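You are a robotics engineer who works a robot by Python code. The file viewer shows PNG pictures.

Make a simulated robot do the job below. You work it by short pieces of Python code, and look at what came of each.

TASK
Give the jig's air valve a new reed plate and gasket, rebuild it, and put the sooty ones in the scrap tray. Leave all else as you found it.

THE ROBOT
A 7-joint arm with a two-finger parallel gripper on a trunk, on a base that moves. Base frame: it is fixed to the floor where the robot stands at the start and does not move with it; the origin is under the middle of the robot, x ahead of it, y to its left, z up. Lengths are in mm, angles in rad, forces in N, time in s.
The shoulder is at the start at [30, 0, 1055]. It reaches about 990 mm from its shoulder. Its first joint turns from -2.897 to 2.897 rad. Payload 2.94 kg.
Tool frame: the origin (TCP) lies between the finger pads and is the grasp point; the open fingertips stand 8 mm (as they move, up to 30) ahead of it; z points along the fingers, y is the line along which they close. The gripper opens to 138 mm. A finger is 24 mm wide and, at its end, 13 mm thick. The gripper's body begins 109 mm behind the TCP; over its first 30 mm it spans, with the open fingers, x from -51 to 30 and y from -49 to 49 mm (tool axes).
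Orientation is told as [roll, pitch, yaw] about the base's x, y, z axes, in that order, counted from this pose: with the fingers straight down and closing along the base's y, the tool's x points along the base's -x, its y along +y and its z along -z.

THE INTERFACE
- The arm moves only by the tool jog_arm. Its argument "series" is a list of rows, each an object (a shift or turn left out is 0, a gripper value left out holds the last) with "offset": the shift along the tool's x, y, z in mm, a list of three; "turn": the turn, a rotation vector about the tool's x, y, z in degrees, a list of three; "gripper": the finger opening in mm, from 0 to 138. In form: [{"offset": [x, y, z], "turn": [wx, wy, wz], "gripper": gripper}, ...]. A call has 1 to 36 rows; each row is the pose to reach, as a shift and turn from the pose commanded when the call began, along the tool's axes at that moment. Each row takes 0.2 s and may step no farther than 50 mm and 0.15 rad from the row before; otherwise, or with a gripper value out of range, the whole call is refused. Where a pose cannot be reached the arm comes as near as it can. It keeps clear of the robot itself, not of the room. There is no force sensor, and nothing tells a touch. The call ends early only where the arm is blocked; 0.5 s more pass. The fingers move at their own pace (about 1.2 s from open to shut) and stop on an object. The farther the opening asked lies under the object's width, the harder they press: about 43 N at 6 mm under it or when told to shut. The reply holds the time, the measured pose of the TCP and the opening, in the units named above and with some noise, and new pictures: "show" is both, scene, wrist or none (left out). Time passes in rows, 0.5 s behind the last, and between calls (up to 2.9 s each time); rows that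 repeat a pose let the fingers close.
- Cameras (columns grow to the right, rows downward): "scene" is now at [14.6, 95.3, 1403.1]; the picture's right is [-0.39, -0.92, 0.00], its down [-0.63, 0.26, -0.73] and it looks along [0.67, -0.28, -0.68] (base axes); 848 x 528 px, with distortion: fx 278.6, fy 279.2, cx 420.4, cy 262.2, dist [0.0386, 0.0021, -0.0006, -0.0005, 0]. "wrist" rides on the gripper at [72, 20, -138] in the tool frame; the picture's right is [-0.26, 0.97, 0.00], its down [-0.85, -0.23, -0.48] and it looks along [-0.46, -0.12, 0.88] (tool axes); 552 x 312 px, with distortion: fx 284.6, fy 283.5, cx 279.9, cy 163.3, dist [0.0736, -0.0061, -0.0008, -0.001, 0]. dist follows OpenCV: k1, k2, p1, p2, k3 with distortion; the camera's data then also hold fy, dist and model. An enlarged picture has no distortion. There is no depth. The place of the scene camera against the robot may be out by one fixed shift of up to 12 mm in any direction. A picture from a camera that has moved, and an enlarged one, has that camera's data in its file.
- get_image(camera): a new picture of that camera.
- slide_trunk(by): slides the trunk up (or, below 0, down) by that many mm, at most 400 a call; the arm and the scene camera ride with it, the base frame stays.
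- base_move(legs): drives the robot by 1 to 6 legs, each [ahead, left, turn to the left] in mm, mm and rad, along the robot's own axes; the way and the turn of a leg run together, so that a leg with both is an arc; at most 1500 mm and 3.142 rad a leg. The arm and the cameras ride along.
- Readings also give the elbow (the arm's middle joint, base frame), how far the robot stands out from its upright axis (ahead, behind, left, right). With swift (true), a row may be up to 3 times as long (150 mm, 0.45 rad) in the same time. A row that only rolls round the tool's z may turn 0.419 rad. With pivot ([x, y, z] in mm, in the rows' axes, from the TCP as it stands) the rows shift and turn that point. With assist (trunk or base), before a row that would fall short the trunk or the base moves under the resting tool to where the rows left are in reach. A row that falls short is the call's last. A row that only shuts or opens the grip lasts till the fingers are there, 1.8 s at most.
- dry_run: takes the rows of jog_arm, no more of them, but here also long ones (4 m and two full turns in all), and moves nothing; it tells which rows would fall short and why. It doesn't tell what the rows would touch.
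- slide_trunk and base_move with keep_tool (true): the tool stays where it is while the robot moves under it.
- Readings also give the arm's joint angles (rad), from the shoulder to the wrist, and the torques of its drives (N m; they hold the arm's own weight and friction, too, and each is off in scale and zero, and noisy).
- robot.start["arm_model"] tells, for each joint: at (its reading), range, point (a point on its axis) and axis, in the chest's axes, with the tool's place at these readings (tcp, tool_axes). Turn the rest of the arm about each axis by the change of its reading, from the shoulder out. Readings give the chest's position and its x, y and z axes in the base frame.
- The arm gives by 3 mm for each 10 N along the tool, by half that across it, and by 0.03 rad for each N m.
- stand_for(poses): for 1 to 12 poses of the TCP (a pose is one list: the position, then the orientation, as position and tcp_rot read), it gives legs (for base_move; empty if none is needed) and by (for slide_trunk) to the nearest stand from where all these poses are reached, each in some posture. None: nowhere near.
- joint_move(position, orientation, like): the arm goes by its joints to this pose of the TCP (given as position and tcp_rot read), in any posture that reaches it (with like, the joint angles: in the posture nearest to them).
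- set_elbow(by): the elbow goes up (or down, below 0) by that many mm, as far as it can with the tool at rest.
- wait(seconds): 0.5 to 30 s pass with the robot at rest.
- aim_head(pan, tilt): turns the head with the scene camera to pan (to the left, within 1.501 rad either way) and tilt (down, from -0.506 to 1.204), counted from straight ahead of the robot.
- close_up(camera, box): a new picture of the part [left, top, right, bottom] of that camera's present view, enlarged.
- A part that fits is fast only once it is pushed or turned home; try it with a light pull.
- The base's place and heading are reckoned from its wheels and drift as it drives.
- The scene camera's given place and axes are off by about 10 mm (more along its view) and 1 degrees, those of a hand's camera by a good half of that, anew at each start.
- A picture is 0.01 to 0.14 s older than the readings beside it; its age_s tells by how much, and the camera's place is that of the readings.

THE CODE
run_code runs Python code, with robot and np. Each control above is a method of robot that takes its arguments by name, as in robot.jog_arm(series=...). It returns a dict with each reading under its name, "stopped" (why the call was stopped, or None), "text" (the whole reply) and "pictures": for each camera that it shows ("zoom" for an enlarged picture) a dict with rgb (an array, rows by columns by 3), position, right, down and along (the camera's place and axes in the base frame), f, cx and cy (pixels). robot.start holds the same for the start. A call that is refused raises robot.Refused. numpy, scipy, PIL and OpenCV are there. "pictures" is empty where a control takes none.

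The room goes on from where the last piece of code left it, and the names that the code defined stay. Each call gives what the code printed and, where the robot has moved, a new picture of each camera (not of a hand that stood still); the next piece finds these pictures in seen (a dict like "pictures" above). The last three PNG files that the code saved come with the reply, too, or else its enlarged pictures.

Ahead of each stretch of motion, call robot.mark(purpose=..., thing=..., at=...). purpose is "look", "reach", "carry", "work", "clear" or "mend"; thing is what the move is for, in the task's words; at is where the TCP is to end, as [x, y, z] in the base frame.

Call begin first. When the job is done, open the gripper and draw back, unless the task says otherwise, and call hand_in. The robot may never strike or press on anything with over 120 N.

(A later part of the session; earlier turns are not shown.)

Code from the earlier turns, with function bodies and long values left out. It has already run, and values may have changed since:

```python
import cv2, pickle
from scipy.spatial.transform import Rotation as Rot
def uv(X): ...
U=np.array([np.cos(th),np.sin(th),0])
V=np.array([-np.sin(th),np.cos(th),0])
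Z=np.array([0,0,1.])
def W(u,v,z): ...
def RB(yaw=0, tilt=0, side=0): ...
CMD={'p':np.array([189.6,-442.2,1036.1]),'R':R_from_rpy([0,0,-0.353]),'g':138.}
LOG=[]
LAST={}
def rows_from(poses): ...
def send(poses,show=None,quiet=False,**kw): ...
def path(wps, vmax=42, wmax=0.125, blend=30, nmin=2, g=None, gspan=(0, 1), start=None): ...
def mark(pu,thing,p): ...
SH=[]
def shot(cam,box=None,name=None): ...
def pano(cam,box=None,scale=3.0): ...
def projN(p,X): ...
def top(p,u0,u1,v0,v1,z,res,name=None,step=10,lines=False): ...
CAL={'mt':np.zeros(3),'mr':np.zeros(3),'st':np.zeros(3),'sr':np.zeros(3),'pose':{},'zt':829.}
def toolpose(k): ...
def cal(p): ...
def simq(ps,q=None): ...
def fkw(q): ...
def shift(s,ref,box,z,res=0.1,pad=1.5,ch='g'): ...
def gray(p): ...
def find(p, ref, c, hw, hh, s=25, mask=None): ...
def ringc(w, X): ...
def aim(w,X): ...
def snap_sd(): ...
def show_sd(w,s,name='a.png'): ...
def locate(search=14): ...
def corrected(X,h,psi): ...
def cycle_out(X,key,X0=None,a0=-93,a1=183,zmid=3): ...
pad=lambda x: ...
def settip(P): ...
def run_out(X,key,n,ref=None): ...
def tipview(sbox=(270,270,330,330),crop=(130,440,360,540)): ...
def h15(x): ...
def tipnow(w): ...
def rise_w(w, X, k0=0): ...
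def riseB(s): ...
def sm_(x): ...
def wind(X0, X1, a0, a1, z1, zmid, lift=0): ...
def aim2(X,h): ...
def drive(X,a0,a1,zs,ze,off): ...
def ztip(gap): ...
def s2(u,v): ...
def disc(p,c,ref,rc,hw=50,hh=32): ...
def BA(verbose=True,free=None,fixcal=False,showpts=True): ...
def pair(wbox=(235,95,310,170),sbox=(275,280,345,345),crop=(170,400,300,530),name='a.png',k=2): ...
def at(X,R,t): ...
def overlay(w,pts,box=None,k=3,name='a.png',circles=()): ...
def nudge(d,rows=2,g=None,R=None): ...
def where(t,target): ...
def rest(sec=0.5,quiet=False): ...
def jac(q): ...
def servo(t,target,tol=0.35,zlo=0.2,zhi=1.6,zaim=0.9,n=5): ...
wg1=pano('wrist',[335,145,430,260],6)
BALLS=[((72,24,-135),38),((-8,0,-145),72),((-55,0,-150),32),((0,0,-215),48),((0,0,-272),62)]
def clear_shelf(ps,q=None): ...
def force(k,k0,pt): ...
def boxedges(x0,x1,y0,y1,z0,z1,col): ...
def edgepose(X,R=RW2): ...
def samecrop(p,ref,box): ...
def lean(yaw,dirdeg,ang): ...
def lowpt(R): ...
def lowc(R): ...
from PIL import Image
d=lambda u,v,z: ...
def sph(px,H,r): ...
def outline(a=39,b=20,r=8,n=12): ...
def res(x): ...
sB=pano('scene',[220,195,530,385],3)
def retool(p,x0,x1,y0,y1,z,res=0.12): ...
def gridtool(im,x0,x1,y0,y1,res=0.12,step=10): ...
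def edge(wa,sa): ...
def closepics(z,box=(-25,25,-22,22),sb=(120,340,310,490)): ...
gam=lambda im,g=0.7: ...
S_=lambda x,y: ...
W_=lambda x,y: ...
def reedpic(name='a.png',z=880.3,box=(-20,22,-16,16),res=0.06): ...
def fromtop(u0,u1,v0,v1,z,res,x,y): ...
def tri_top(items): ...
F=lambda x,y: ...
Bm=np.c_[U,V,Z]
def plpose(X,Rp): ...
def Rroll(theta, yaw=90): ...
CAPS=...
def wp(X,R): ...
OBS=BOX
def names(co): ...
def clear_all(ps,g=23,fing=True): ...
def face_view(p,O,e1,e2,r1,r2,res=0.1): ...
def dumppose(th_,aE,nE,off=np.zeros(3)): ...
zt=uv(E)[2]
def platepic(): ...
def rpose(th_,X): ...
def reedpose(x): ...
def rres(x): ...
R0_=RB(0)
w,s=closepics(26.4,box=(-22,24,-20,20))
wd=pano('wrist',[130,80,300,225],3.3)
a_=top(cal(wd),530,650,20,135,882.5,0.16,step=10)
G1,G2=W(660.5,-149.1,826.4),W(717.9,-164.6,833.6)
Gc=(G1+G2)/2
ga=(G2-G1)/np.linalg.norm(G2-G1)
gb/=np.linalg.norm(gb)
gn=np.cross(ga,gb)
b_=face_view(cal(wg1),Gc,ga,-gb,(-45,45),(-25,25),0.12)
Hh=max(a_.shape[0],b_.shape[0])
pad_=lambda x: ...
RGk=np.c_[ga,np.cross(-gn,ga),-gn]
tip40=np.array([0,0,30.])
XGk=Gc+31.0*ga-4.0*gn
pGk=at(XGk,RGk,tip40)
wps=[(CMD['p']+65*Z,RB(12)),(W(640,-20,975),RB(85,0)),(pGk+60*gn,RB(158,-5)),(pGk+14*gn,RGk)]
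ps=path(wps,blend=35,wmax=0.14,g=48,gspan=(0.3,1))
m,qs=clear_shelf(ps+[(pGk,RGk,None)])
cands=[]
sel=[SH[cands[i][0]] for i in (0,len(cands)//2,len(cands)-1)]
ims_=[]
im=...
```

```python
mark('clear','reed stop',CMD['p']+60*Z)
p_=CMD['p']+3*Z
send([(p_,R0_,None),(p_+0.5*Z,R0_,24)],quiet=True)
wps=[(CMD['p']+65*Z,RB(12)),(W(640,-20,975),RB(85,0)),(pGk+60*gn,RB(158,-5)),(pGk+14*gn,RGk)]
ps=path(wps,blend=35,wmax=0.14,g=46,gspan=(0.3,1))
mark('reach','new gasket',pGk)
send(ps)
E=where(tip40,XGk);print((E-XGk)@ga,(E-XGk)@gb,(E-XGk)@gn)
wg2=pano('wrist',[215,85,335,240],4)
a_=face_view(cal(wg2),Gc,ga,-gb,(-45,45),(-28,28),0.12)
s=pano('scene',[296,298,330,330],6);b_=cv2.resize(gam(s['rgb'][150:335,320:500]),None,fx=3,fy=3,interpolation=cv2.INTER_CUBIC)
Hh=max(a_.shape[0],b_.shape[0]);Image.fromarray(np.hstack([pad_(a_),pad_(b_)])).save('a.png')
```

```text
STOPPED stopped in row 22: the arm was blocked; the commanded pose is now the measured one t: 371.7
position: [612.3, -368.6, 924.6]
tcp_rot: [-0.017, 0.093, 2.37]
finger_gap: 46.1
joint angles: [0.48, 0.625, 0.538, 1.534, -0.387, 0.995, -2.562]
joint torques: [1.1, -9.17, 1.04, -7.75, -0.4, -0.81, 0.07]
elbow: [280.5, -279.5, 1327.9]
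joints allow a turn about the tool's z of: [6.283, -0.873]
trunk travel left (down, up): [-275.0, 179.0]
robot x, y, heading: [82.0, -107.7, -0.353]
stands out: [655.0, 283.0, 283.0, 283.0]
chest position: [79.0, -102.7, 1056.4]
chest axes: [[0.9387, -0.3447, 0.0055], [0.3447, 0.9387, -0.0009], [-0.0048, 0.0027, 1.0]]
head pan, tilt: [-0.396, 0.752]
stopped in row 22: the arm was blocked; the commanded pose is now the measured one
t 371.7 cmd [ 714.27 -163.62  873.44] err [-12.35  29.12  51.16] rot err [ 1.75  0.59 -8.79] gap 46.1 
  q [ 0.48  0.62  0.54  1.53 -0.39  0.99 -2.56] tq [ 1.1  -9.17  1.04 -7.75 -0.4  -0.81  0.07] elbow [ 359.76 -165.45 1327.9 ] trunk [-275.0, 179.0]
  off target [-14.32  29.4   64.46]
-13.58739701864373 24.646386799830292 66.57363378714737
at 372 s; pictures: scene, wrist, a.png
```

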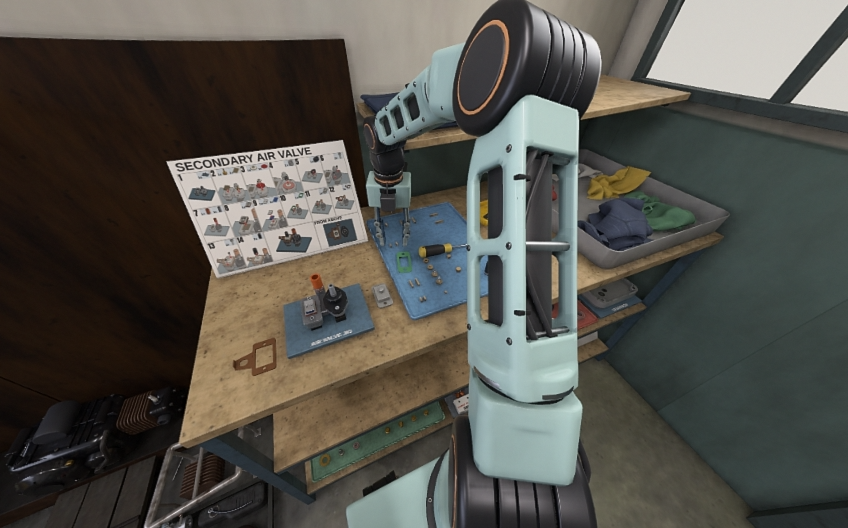

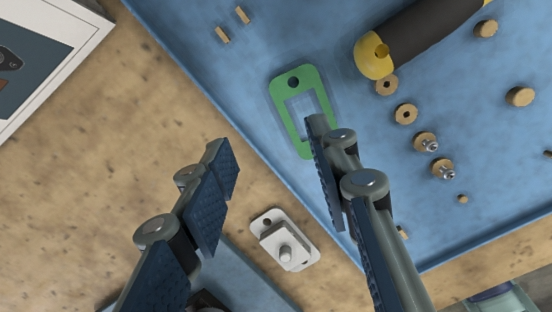

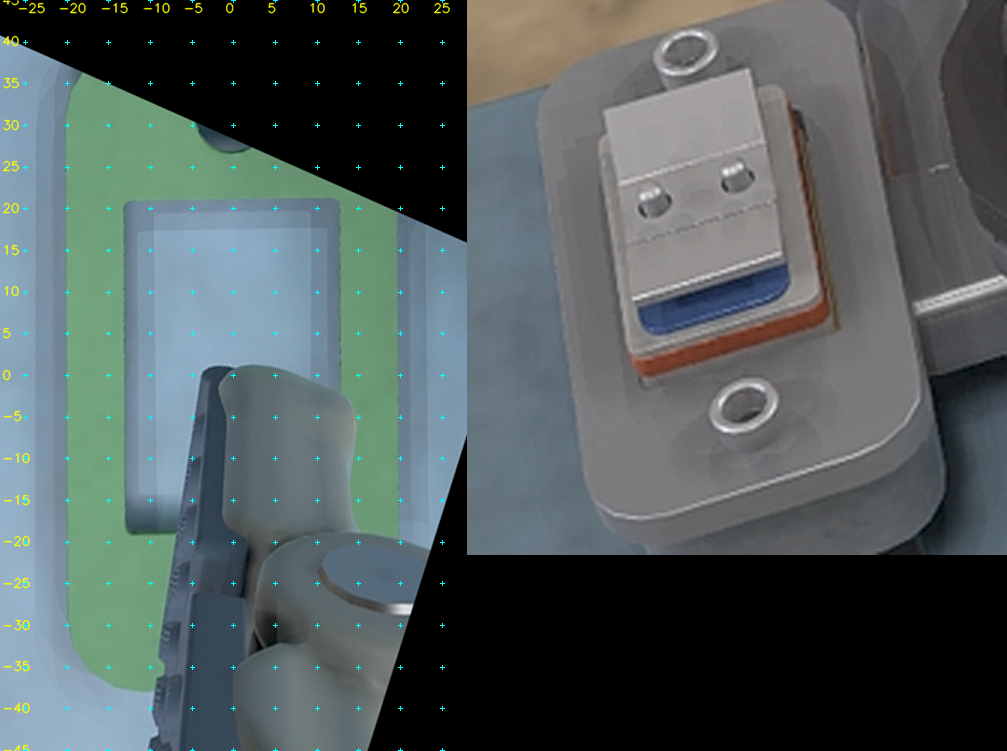

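```python
L=LOG[-1];print(uv(L['pm']),L['q'],L['tq'])
pts=fkw(L['q'])[2];print([np.round(uv(x)).tolist() for x in pts])
print('cam',uv(L['pm']+L['Rm']@np.array([72,24,-135.])))
a=shot('scene',(340,70,470,230),'a.png')
b=shot('scene',(350,100,430,160),'b.png')
print([ (np.round(uv(p_)).tolist()) for p_,R_,g in ps[-7:]])
```

```text
[ 701.92 -134.5   924.6 ] [ 0.48  0.62  0.54  1.53 -0.39  0.99 -2.56] [ 1.1  -9.17  1.04 -7.75 -0.4  -0.81  0.07]
[[144.0, -73.0, 915.0], [144.0, -73.0, 1055.0], [200.0, -102.0, 1143.0], [360.0, -165.0, 1330.0], [475.0, -161.0, 1305.0], [682.0, -132.0, 1193.0], [689.0, -133.0, 1123.0]]
cam [ 745.29 -182.6  1065.28]
[[680.0, -102.0, 943.0], [687.0, -117.0, 937.0], [695.0, -133.0, 931.0], [704.0, -152.0, 919.0], [710.0, -162.0, 904.0], [713.0, -163.0, 884.0], [714.0, -164.0, 873.0]]
at 372 s; pictures: a.png, b.png
```

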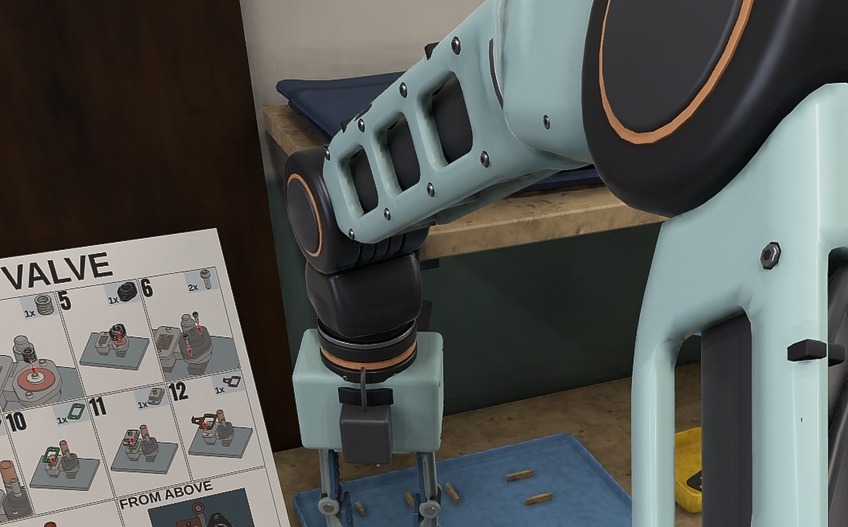

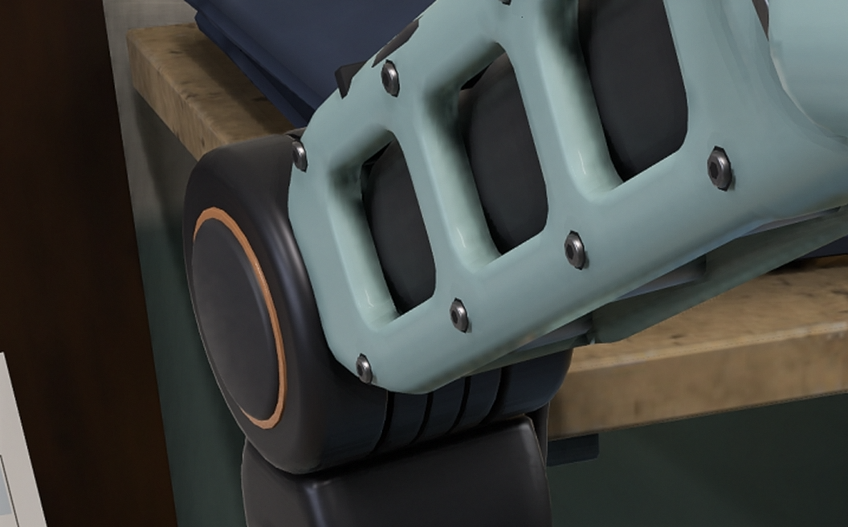

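```python
CMD['p']=L['pm'].copy();CMD['R']=L['Rm'].copy();L['p']=L['pm'].copy();L['R']=L['Rm'].copy();CAL['pose'].pop(len(LOG)-1,None)
def clear_shelf(ps,q=None):
    lo=np.array([728,-2000,1108]);hi=np.array([1100,-148,1190]);qs=simq(ps,q);m=1e9
    for (p,R,g),qq in zip(ps,qs):
        pts=fkw(qq[:7])[2];B=[(p+R@np.array(c,float),r) for c,r in BALLS]+[(pts[3]+(pts[5]-pts[3])*f,55) for f in (0,.25,.5,.75)]
        for X,r in B:
            x=uv(X);m=min(m,np.linalg.norm(x-np.clip(x,lo,hi))-r)
    return round(m,1),qs
print('now',clear_shelf([(CMD['p'],CMD['R'],None)])[0])
kb=len(LOG)-1
Rb=Rot.from_rotvec(np.cross(U,Z)*np.radians(9)).as_matrix()@CMD['R']
pb=CMD['p']-10*U+3*V
print('after',clear_shelf([(pb,Rb,None)])[0])
mark('mend','draw the wrist back from the shelf',pb)
send(path([(pb,Rb)],vmax=10,wmax=0.05))
print(LAST['chest position'],LAST['chest axes'])
a=shot('scene',(340,70,520,180),'a.png')
```

```text
now -7.5
after 2.6
t 374.1 cmd [ 691.92 -131.5   924.6 ] err [ 4.26 -1.59 -2.8 ] rot err [0.07 0.43 0.04] gap 46.1 
  q [ 0.54  0.51  0.55  1.75 -0.39  0.74 -2.54] tq [  0.12 -14.28   2.96  -6.11  -0.1   -0.28  -0.01] elbow [ 324.53 -158.91 1353.3 ] trunk [-275.0, 179.0]
[82.1, -104.5, 1054.8] [[0.939, -0.344, 0.0], [0.344, 0.939, 0.0001], [0.0, -0.0001, 1.0]]
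at 374 s; pictures: scene, wrist, a.png
```

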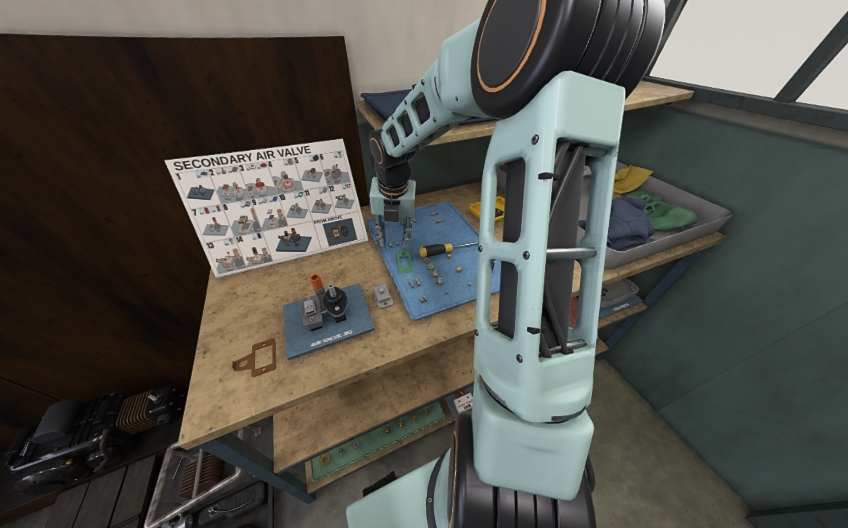

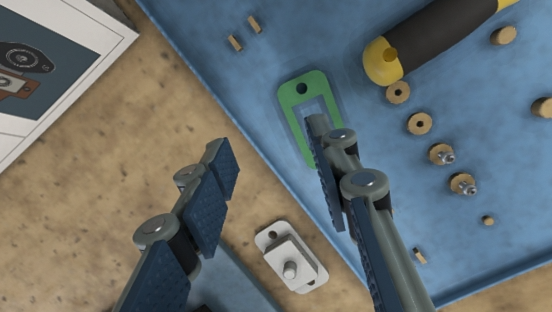

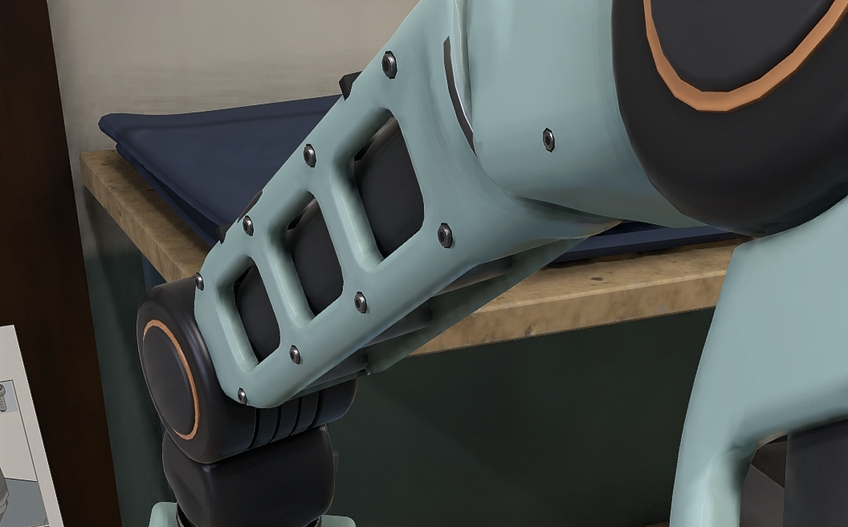

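```python
sN=pano('scene',[220,195,530,385],3)
for nm,box,z in(('jig',(505,545,-10,170),830),('bracket',(495,575,195,280),821.7),('cover',(560,640,-85,-38),826),('rest e',(585,620,-170,-138),831),('driver',(665,720,-330,-205),845),('bench',(420,500,-100,200),819.7)):
    try: print(nm,shift(sN,sB if nm!='cover' else sB,box,z,res=0.25,pad=8))
    except Exception as e: print(nm,e)
print(sN['position'],sB['position'],np.degrees(Rot.from_matrix(np.c_[sN['right'],sN['down'],sN['along']]@np.c_[sB['right'],sB['down'],sB['along']].T).as_rotvec()))
Image.fromarray(sN['rgb'][::3,::3]).save('a.png')
```

```text
jig [0.09 0.07 0.99]
bracket [0.09 0.1  1.  ]
cover [ 8.  -2.5  0.1]
rest e [0.1  0.05 0.98]
driver [0.19 0.03 0.94]
bench [-0.96  0.93  0.99]
[ 128.6  -20.  1403.1] [ 129.3  -21.1 1402.1] [ 0.   -0.01  0.14]
at 374 s; pictures: a.png
```

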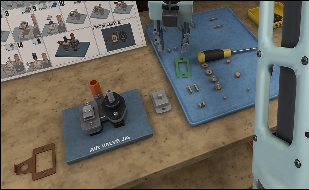

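```python
L=LOG[-1];CMD['p']=L['pm']-(-0.6*U+1.0*Z);CMD['R']=L['Rm'].copy();L['p']=CMD['p'].copy();L['R']=CMD['R'].copy()
P=locate(14);tp,tR=toolpose(len(LOG)-1);print('vision-cmd',uv(tp-CMD['p']),np.degrees(Rot.from_matrix(tR@CMD['R'].T).as_rotvec()))
wg2=pano('wrist',[260,55,365,175],4)
Image.fromarray(face_view(cal(wg2),Gc,ga,-gb,(-45,45),(-28,28),0.12)).save('a.png')
for ex in (8,11,14):
    Rk=Rot.from_rotvec(-gb*np.radians(ex)).as_matrix()@RGk
    ck=np.array([-6.5,0,30.]);pk=at(Gc+25*ga-4.0*gn,Rk,ck)
    ps=path([(pk+40*Z+12*V-6*U,Rk),(pk+14*gn,Rk),(pk,Rk)])
    print(ex,uv(Rk[:,2]),[clear_shelf([x])[0] for x in ps],np.round(simq(ps)[-1],2))
for i,(c,r) in enumerate(BALLS): print(i,np.round(uv(pk+Rk@np.array(c,float))),r)
```

```text
vision-cmd [-1.44  0.25  0.99] [ 0.02 -0.06  0.04]
8 [ 0.25 -0.07 -0.97] [np.float64(6.6), np.float64(14.5), np.float64(26.3), np.float64(22.3), np.float64(21.4)] [ 0.51  0.64  0.48  1.73 -0.55  0.63 -2.61  0.    0.  ]
11 [ 0.3  -0.08 -0.95] [np.float64(6.5), np.float64(13.4), np.float64(29.4), np.float64(37.3), np.float64(36.3)] [ 0.5   0.61  0.46  1.8  -0.58  0.54 -2.56  0.    0.  ]
14 [ 0.34 -0.09 -0.93] [np.float64(6.5), np.float64(12.8), np.float64(28.1), np.float64(50.6), np.float64(51.1)] [ 0.47  0.57  0.42  1.86 -0.63  0.46 -2.51  0.    0.  ]
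0 [ 721. -190. 1011.] 38
1 [ 652. -147.  992.] 72
2 [ 608. -135.  980.] 32
3 [ 635. -142. 1060.] 48
4 [ 615. -137. 1113.] 62
at 374 s; pictures: a.png
```

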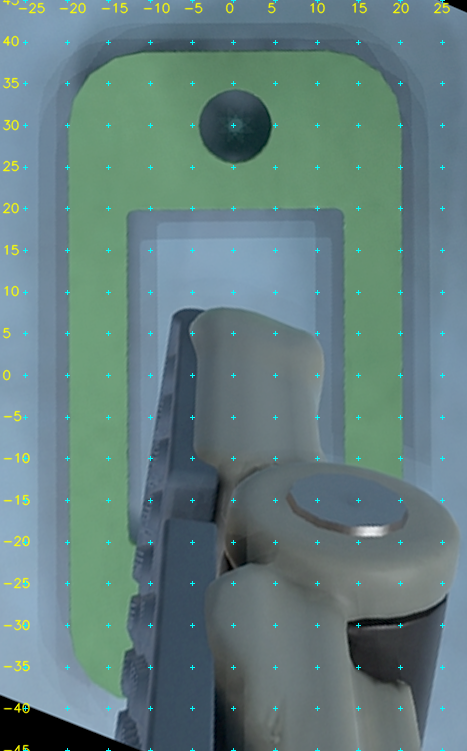

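```python
Rk=Rot.from_rotvec(-gb*np.radians(11)).as_matrix()@RGk
ck=np.array([-6.5,0,30.]);Xk=Gc+26.5*ga-4.0*gn-0.2*gb;pk=at(Xk,Rk,ck)
ps=path([(pk+34*Z+8*V-5*U,Rk),(pk+11*gn,Rk)],vmax=26,blend=15)
print([clear_shelf([x])[0] for x in ps])
mark('reach','new gasket',pk)
send(ps)
E=where(ck,Xk);eg=np.array([(E-Xk)@ga,(E-Xk)@gb,(E-Xk)@gn]);print(eg)
wg2=pano('wrist',[215,85,335,240],4)
Image.fromarray(face_view(cal(wg2),Gc,ga,-gb,(-45,45),(-32,32),0.12)).save('a.png')
```

```text
[np.float64(7.2), np.float64(15.7), np.float64(30.2), np.float64(37.1), np.float64(36.2)]
t 375.5 cmd [ 710.8  -162.89  870.68] err [0.26 1.81 0.32] rot err [-0.01 -0.1   0.  ] gap 46.1 
  q [ 0.51  0.59  0.47  1.79 -0.56  0.56 -2.58] tq [ -0.52 -15.03   2.28  -5.86  -0.37  -0.31   0.08] elbow [ 345.12 -164.76 1336.1 ] trunk [-275.0, 179.0]
  off target [-2.13  1.33 11.1 ]
[-1.05  0.73 11.31]
at 376 s; pictures: scene, wrist, a.png
```

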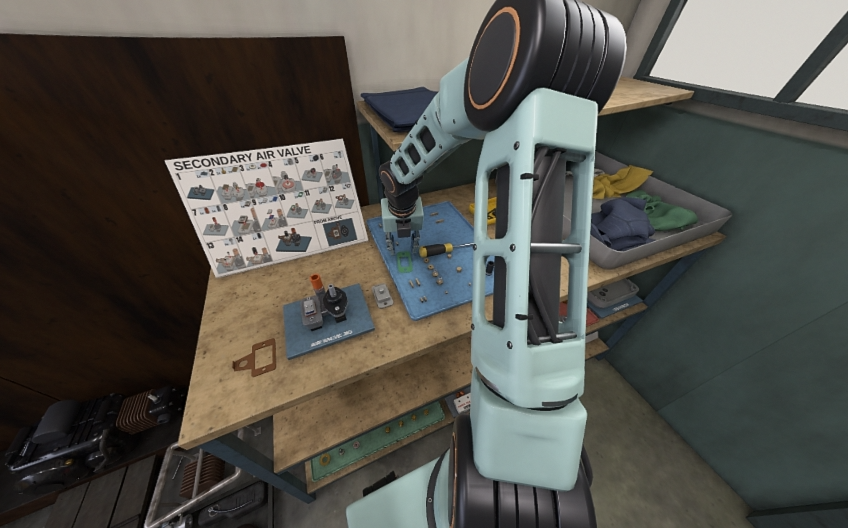

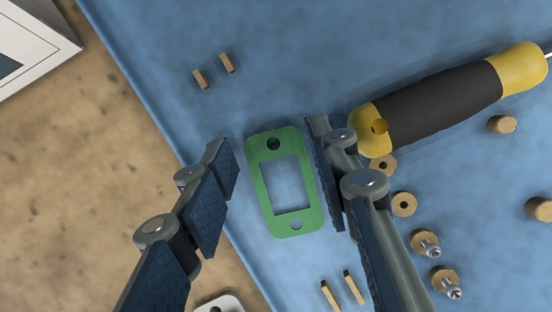

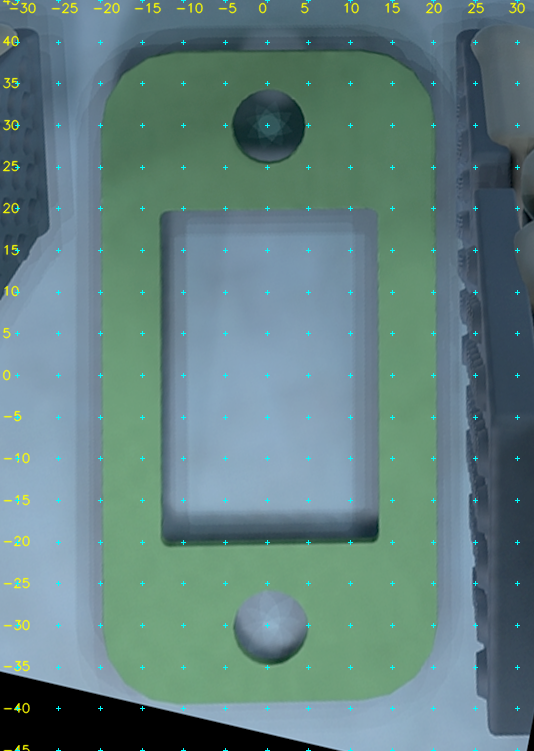

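```python
k0=len(LOG)-1
p_=CMD['p']-11.2*gn+0.9*ga-0.5*gb
send(path([(p_,Rk)],vmax=5)+[(p_,Rk,None),(p_,Rk,36)])
print(force(len(LOG)-1,k0,ck))
E=where(ck,Xk);eg=np.array([(E-Xk)@ga,(E-Xk)@gb,(E-Xk)@gn]);print(eg);tpk,tRk=toolpose(len(LOG)-1)
wg3=pano('wrist',[215,100,345,260],4)
Image.fromarray(face_view(cal(wg3),Gc,ga,-gb,(-45,45),(-28,28),0.12)).save('a.png')
```

```text
t 377.4 cmd [ 712.83 -163.96  859.67] err [-2.5   0.8   0.23] rot err [-0.05 -0.07 -0.02] gap 40.3 
  q [ 0.5   0.61  0.46  1.79 -0.58  0.54 -2.56] tq [  0.33 -15.95   2.9   -5.52  -0.17  -0.32  -0.03] elbow [ 350.82 -166.08 1333.  ] trunk [-275.0, 179.0]
(array([ 0.8 , -0.67, -1.59]), array([0.5 , 0.09, 1.83]))
  off target [-1.26 -0.02  0.2 ]
[-1.18 -0.34  0.35]
at 377 s; pictures: scene, wrist, a.png
```

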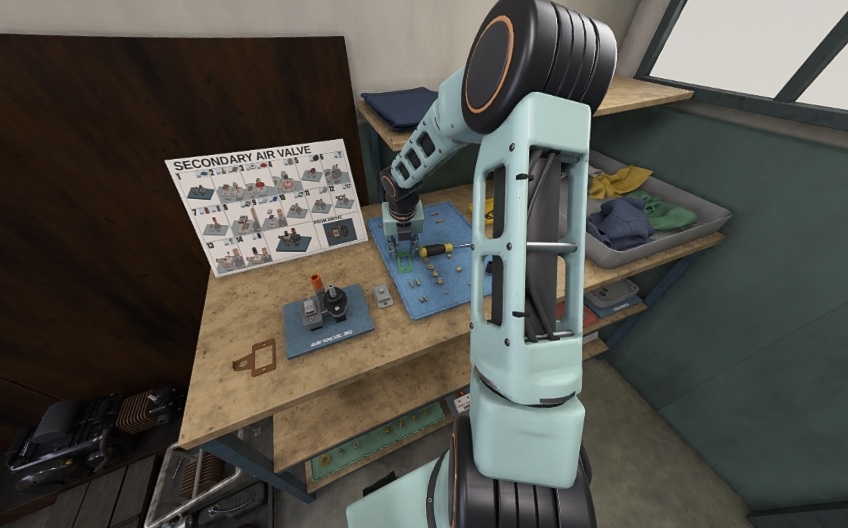

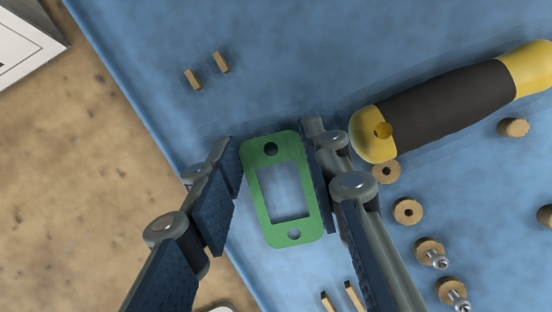

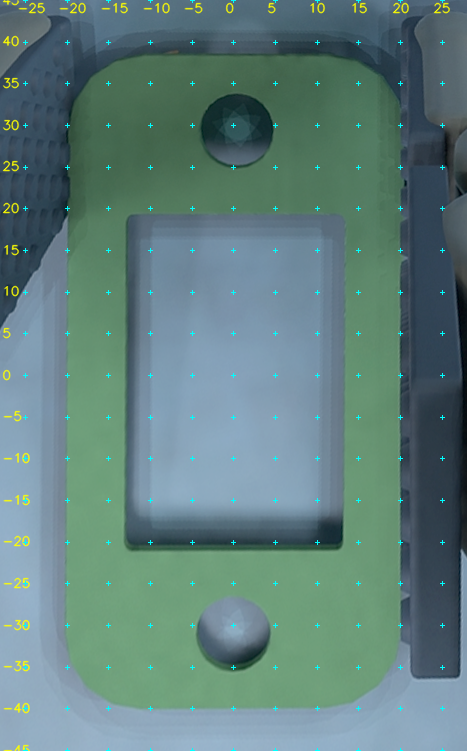

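```python
h1=Gc+29.4*ga-0.4*gb;h2_=Gc-30.9*ga
ag=(h2_-h1)/np.linalg.norm(h2_-h1);Rg=np.c_[ag,np.cross(gn,ag),gn]
T_plate=tRk.T@((h1+h2_)/2-tpk);R_plate=tRk.T@Rg;print(T_plate,np.round(R_plate,3))
GK=W(579.35,106.35,875.0)
pGv,RGv=plpose(GK,Bm);print(uv(pGv),np.degrees(Rot.from_matrix(RGv@RB(0,-11).T).as_rotvec()))
wps=[(CMD['p']+30*Z-8*U+3*V,Rk),(W(640,-120,945),RB(135,-10)),(W(570,-10,992),RB(55,-8)),(pGv+82*Z,RGv),(pGv+18*Z,RGv)]
ps=path(wps,blend=25,wmax=0.14);m,qs=clear_shelf(ps)
GP=np.array([[a_,b_,-1.5] for a_ in(-39,0,39) for b_ in(-20,20)])
def gclear(p,R):
    best=1e9
    for x in (p+(T_plate+GP@R_plate.T)@R.T):
        x=uv(x)
        for xy,z0,z1,rr in CAPS: best=min(best,np.hypot(max(np.hypot(x[0]-xy[0],x[1]-xy[1])-rr,0),x[2]-np.clip(x[2],z0,z1)))
        best=min(best,np.linalg.norm(x-np.clip(x,*OBS[2])))
    return round(best)
print(len(ps),m,min(clear_all(ps[2:],40)),[gclear(p_,R_) for p_,R_,g in ps],np.round(qs[-1],2))
assert m>25
mark('carry','new gasket',pGv)
send(ps)
E=where(T_plate,GK);tp,tR=toolpose(len(LOG)-1);print(np.degrees(Rot.from_matrix(tR@RGv.T).as_rotvec()))
w=pano('wrist',[215,100,345,260],4);s=pano('scene',[296,298,330,330],6)
zt=uv(E)[2]
im=np.hstack([top(cal(p),535,625,82,131,z,0.15,step=10) for p,z in [(w,877.7),(w,zt),(s,877.7),(s,zt)]])
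Image.fromarray(gam(im,0.85)).save('a.png')
```

```text
[-31.38  -0.3   21.4 ] [[-0.98 -0.01  0.19]
 [-0.01  1.    0.  ]
 [-0.19 -0.   -0.98]]
[552.67 106.51 902.04] [0.04 0.08 0.27]
25 18.6 (12.5, 5, 'cap', 0) [22, 25, 42, 58, 75, 93, 82, 72, 67, 54, 41, 32, 29, 31, 35, 36, 34, 33, 33, 30, 31, 32, 21, 7, 7] [-0.2   0.47  0.21  1.73 -0.02  1.13  0.4   0.    0.  ]
Traceback (most recent call last):
  File "code200", line 17, in <module>
    assert m>25
           ^^^^
AssertionError
at 377 s; pictures: none, as the robot has not moved
```

```python
wps=[(CMD['p']+24*Z-10*U+4*V,Rk),(W(620,-115,925),RB(145,-14)),(W(565,-15,994),RB(60,-8)),(pGv+82*Z,RGv),(pGv+18*Z,RGv)]
ps=path(wps,blend=22,wmax=0.14);m,qs=clear_shelf(ps)
print(len(ps),m,min(clear_all(ps[2:],40)),[gclear(p_,R_) for p_,R_,g in ps],[round(float(uv(p_+R_@(T_plate+R_plate@[39,0,-1.5]))[2])) for p_,R_,g in ps[:8]])
assert m>25
mark('carry','new gasket',pGv)
send(ps)
E=where(T_plate,GK);tp,tR=toolpose(len(LOG)-1);print(np.degrees(Rot.from_matrix(tR@RGv.T).as_rotvec()))
w=pano('wrist',[215,100,345,260],4);s=pano('scene',[296,298,330,330],6)
zt=uv(E)[2]
im=np.hstack([top(cal(p),535,625,82,131,z,0.15,step=10) for p,z in [(w,877.7),(w,zt),(s,877.7),(s,zt)]])
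Image.fromarray(gam(im,0.85)).save('a.png')
```

```text
25 32.9 (12.5, 5, 'cap', 0) [23, 30, 51, 77, 85, 68, 58, 51, 48, 42, 34, 28, 28, 33, 38, 38, 35, 35, 32, 30, 31, 33, 22, 7, 7] [833, 853, 872, 887, 896, 906, 913, 920]
t 382.9 cmd [552.67 106.51 920.04] err [-0.63  1.55  1.16] rot err [ 0.25 -0.43 -0.09] gap 40.3 
  q [-0.19  0.46  0.22  1.74 -0.02  1.12  0.41] tq [  0.16 -14.67   0.99  -5.13   0.02   0.43  -0.01] elbow [ 324.06  -27.6  1361.6 ] trunk [-275.0, 179.0]
  off target [-0.67  0.51 18.73]
[ 0.2  -0.37 -0.04]
at 383 s; pictures: scene, wrist, a.png
```

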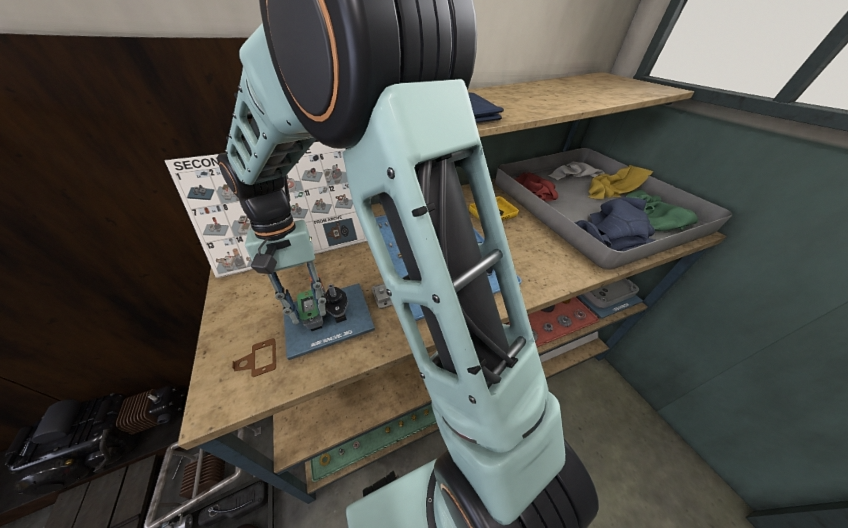

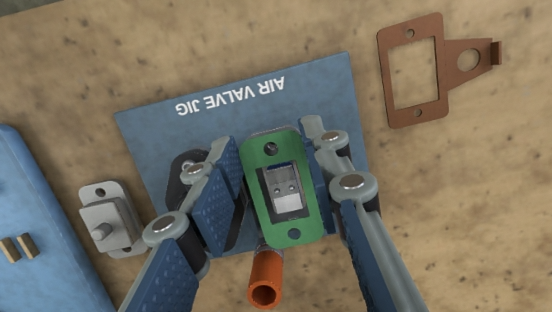

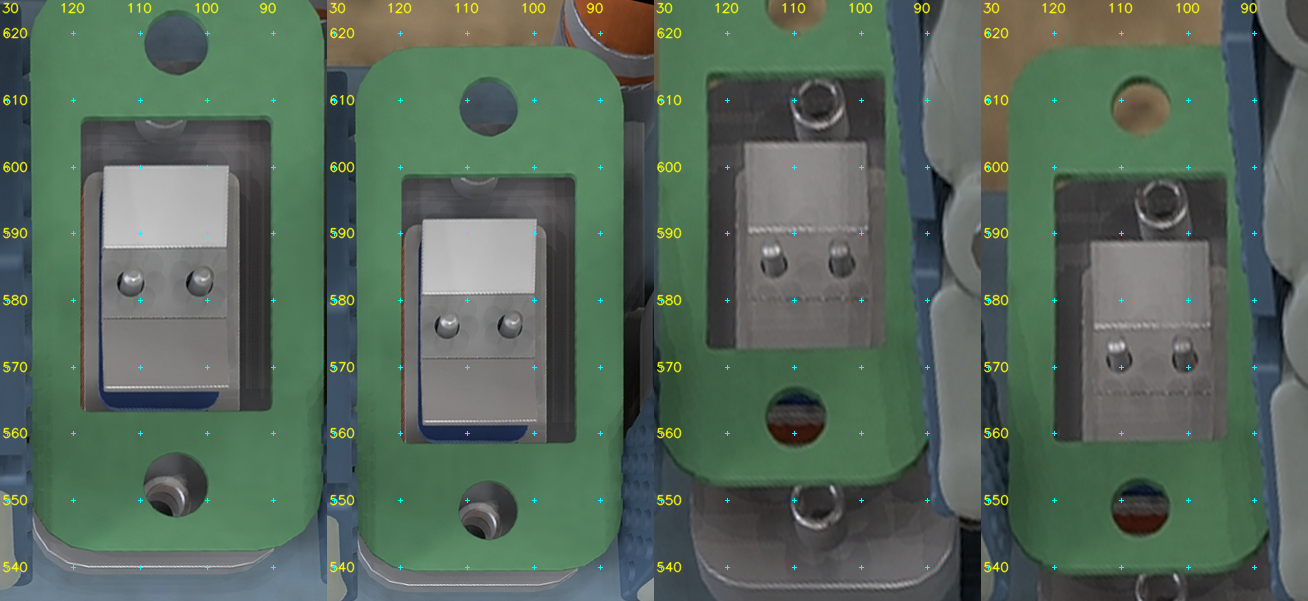

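```python
k0=len(LOG)-1
p_=CMD['p']+0.9*U-0.5*V-12.3*Z
send(path([(p_,RGv)],vmax=4))
print(force(len(LOG)-1,k0,ck))
E=where(T_plate,GK)
def gpic():
    w=pano('wrist',[215,100,345,260],4);s=pano('scene',[296,298,330,330],6);zt=uv(E)[2]
    im=np.hstack([top(cal(p),535,625,66,131,z,0.15,step=10) for p,z in [(w,877.7),(w,zt),(s,zt)]])
    Image.fromarray(gam(im,0.85)).save('a.png');return w,s
w,s=gpic()
```

```text
t 384.1 cmd [553.57 106.01 907.74] err [-0.46 -0.86  0.86] rot err [ 0.17 -0.34 -0.01] gap 40.3 
  q [-0.19  0.48  0.22  1.75 -0.03  1.09  0.4 ] tq [  0.37 -15.06   1.3   -5.21   0.07   0.32  -0.02] elbow [ 331.38  -25.76 1358.1 ] trunk [-275.0, 179.0]
(array([-0.31, -0.17, -0.29]), array([ 0.18, -0.26,  0.33]))
  off target [-0.05 -0.34  6.41]
at 384 s; pictures: scene, wrist, a.png
```

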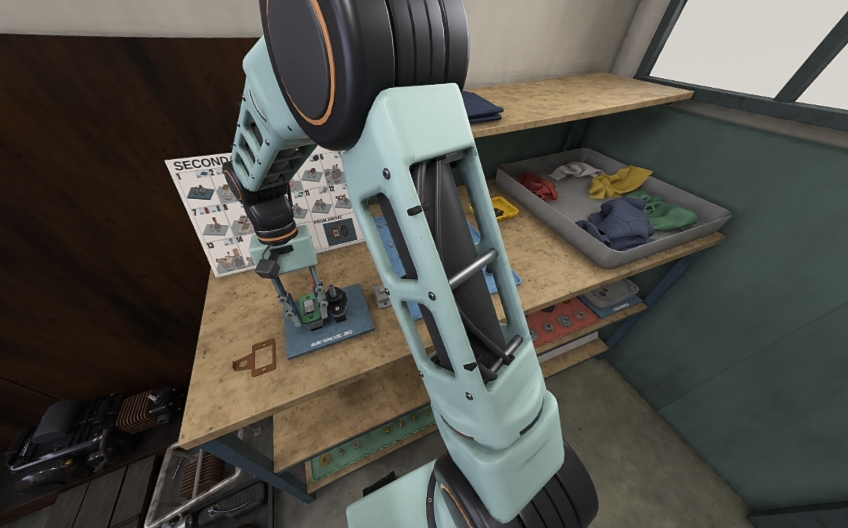

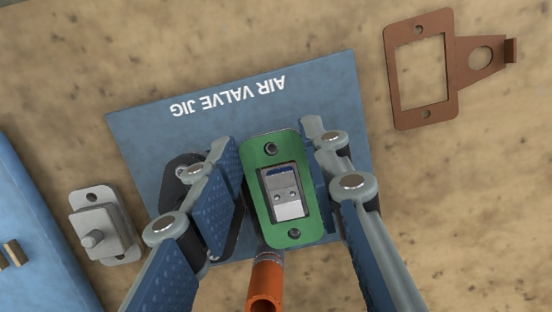

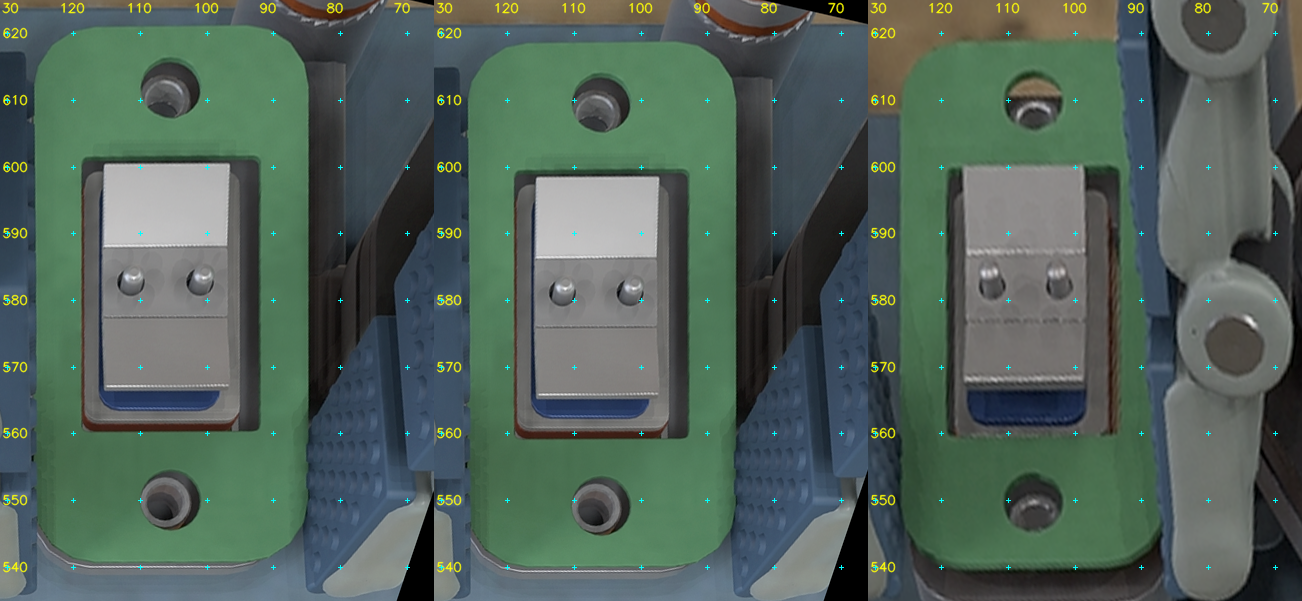

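```python
k0=len(LOG)-1
p_=CMD['p']+0.2*U+0.25*V-5.8*Z
mark('work','thread the new gasket on the dowels',p_)
send(path([(p_,RGv)],vmax=2))
print(force(len(LOG)-1,k0,ck))
E=where(T_plate,GK)
w,s=gpic()
```

```text
t 385.2 cmd [553.77 106.26 901.94] err [-1.32  0.99  3.86] rot err [ 0.18 -0.47 -0.02] gap 40.3 
  q [-0.19  0.48  0.22  1.75 -0.03  1.09  0.41] tq [ -0.15 -10.58   1.02  -3.32  -0.01  -0.36  -0.02] elbow [ 335.72  -23.1  1359.6 ] trunk [-275.0, 179.0]
(array([-0.86, -0.56,  9.91]), array([ 2.46, -0.78, -9.62]))
  off target [-0.3   0.45  3.76]
at 385 s; pictures: scene, wrist, a.png
```

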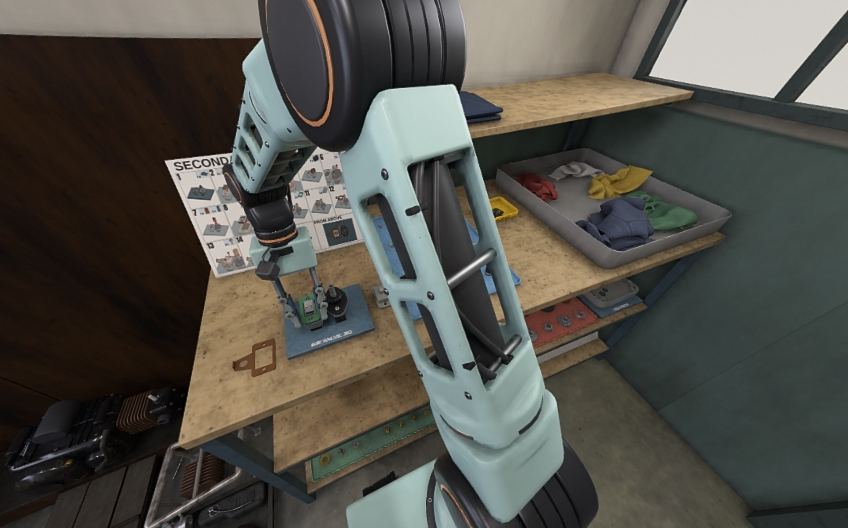

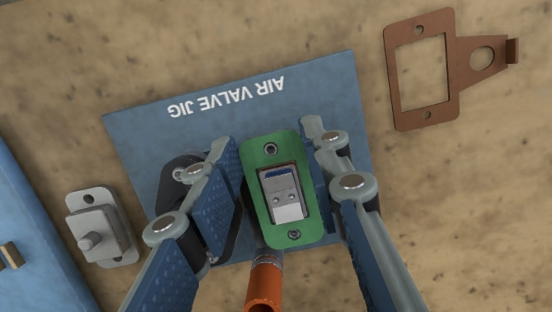

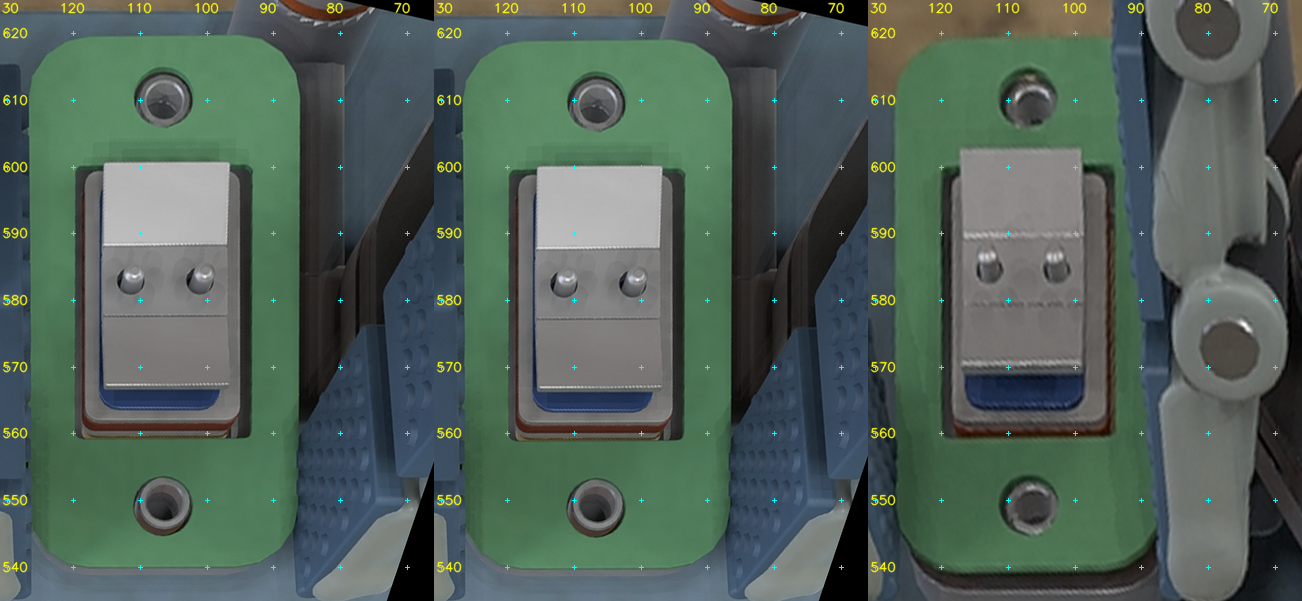

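```python
wcv=pano('wrist',[55,175,150,275],5)
mark('clear','new gasket',CMD['p']+60*Z)
p_=CMD['p']+2.6*Z
send([(p_,RGv,None),(p_,RGv,43.5),(p_,RGv,43.5)],quiet=True)
w=pano('wrist',[215,100,345,260],4);s=pano('scene',[296,298,330,330],6)
E=where(T_plate,GK)
im=np.hstack([top(cal(p),535,625,82,131,z,0.15,step=10) for p,z in [(w,875.2),(s,875.2)]]+[top(cal(wcv),555,645,-90,-35,z,0.15,step=10) for z in(824.7,836.7)])
Image.fromarray(gam(im,0.85)).save('a.png')
```

```text
off target [-0.33  0.43  2.65]
at 386 s; pictures: scene, wrist, a.png
```

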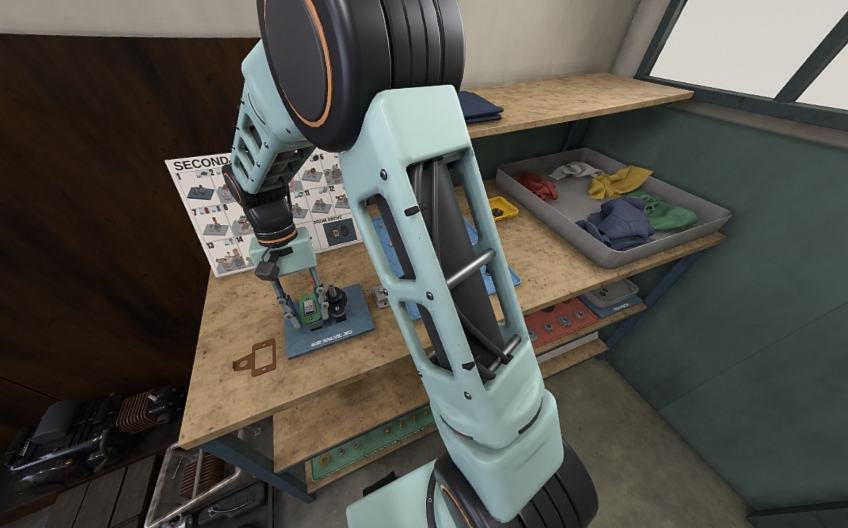

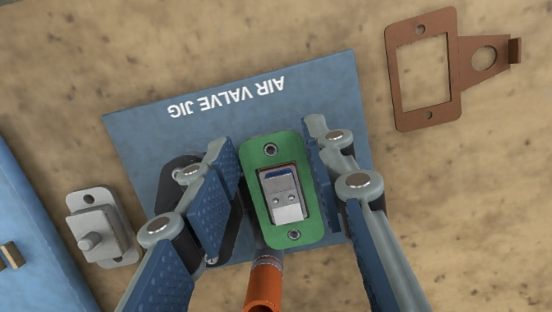

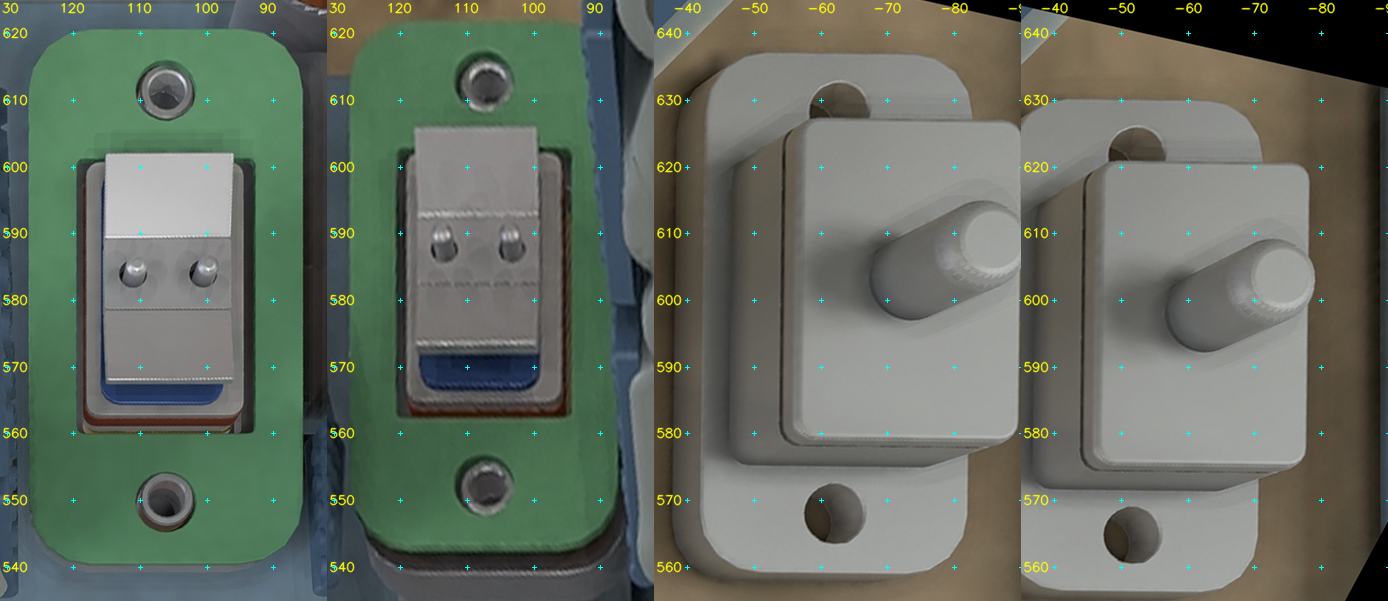

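```python
print(LAST['finger_gap'],force(len(LOG)-1,k0,ck))
ss=[pano('scene',[296,298,330,330],6) for _ in range(6)];s=dict(ss[0]);s['rgb']=np.mean([x['rgb'] for x in ss],0).astype(np.uint8)
Image.fromarray(cv2.resize(gam(s['rgb'][140:350,320:500]),None,fx=5,fy=5,interpolation=cv2.INTER_CUBIC)).save('b.png')
w6=pano('wrist',[232,122,332,256],6)
Image.fromarray(gam(w6['rgb'])).save('c.png')
```

```text
42.8 (array([ 0.02, -0.07,  0.16]), array([-0.01, -0.06, -0.16]))
at 386 s; pictures: b.png, c.png
```

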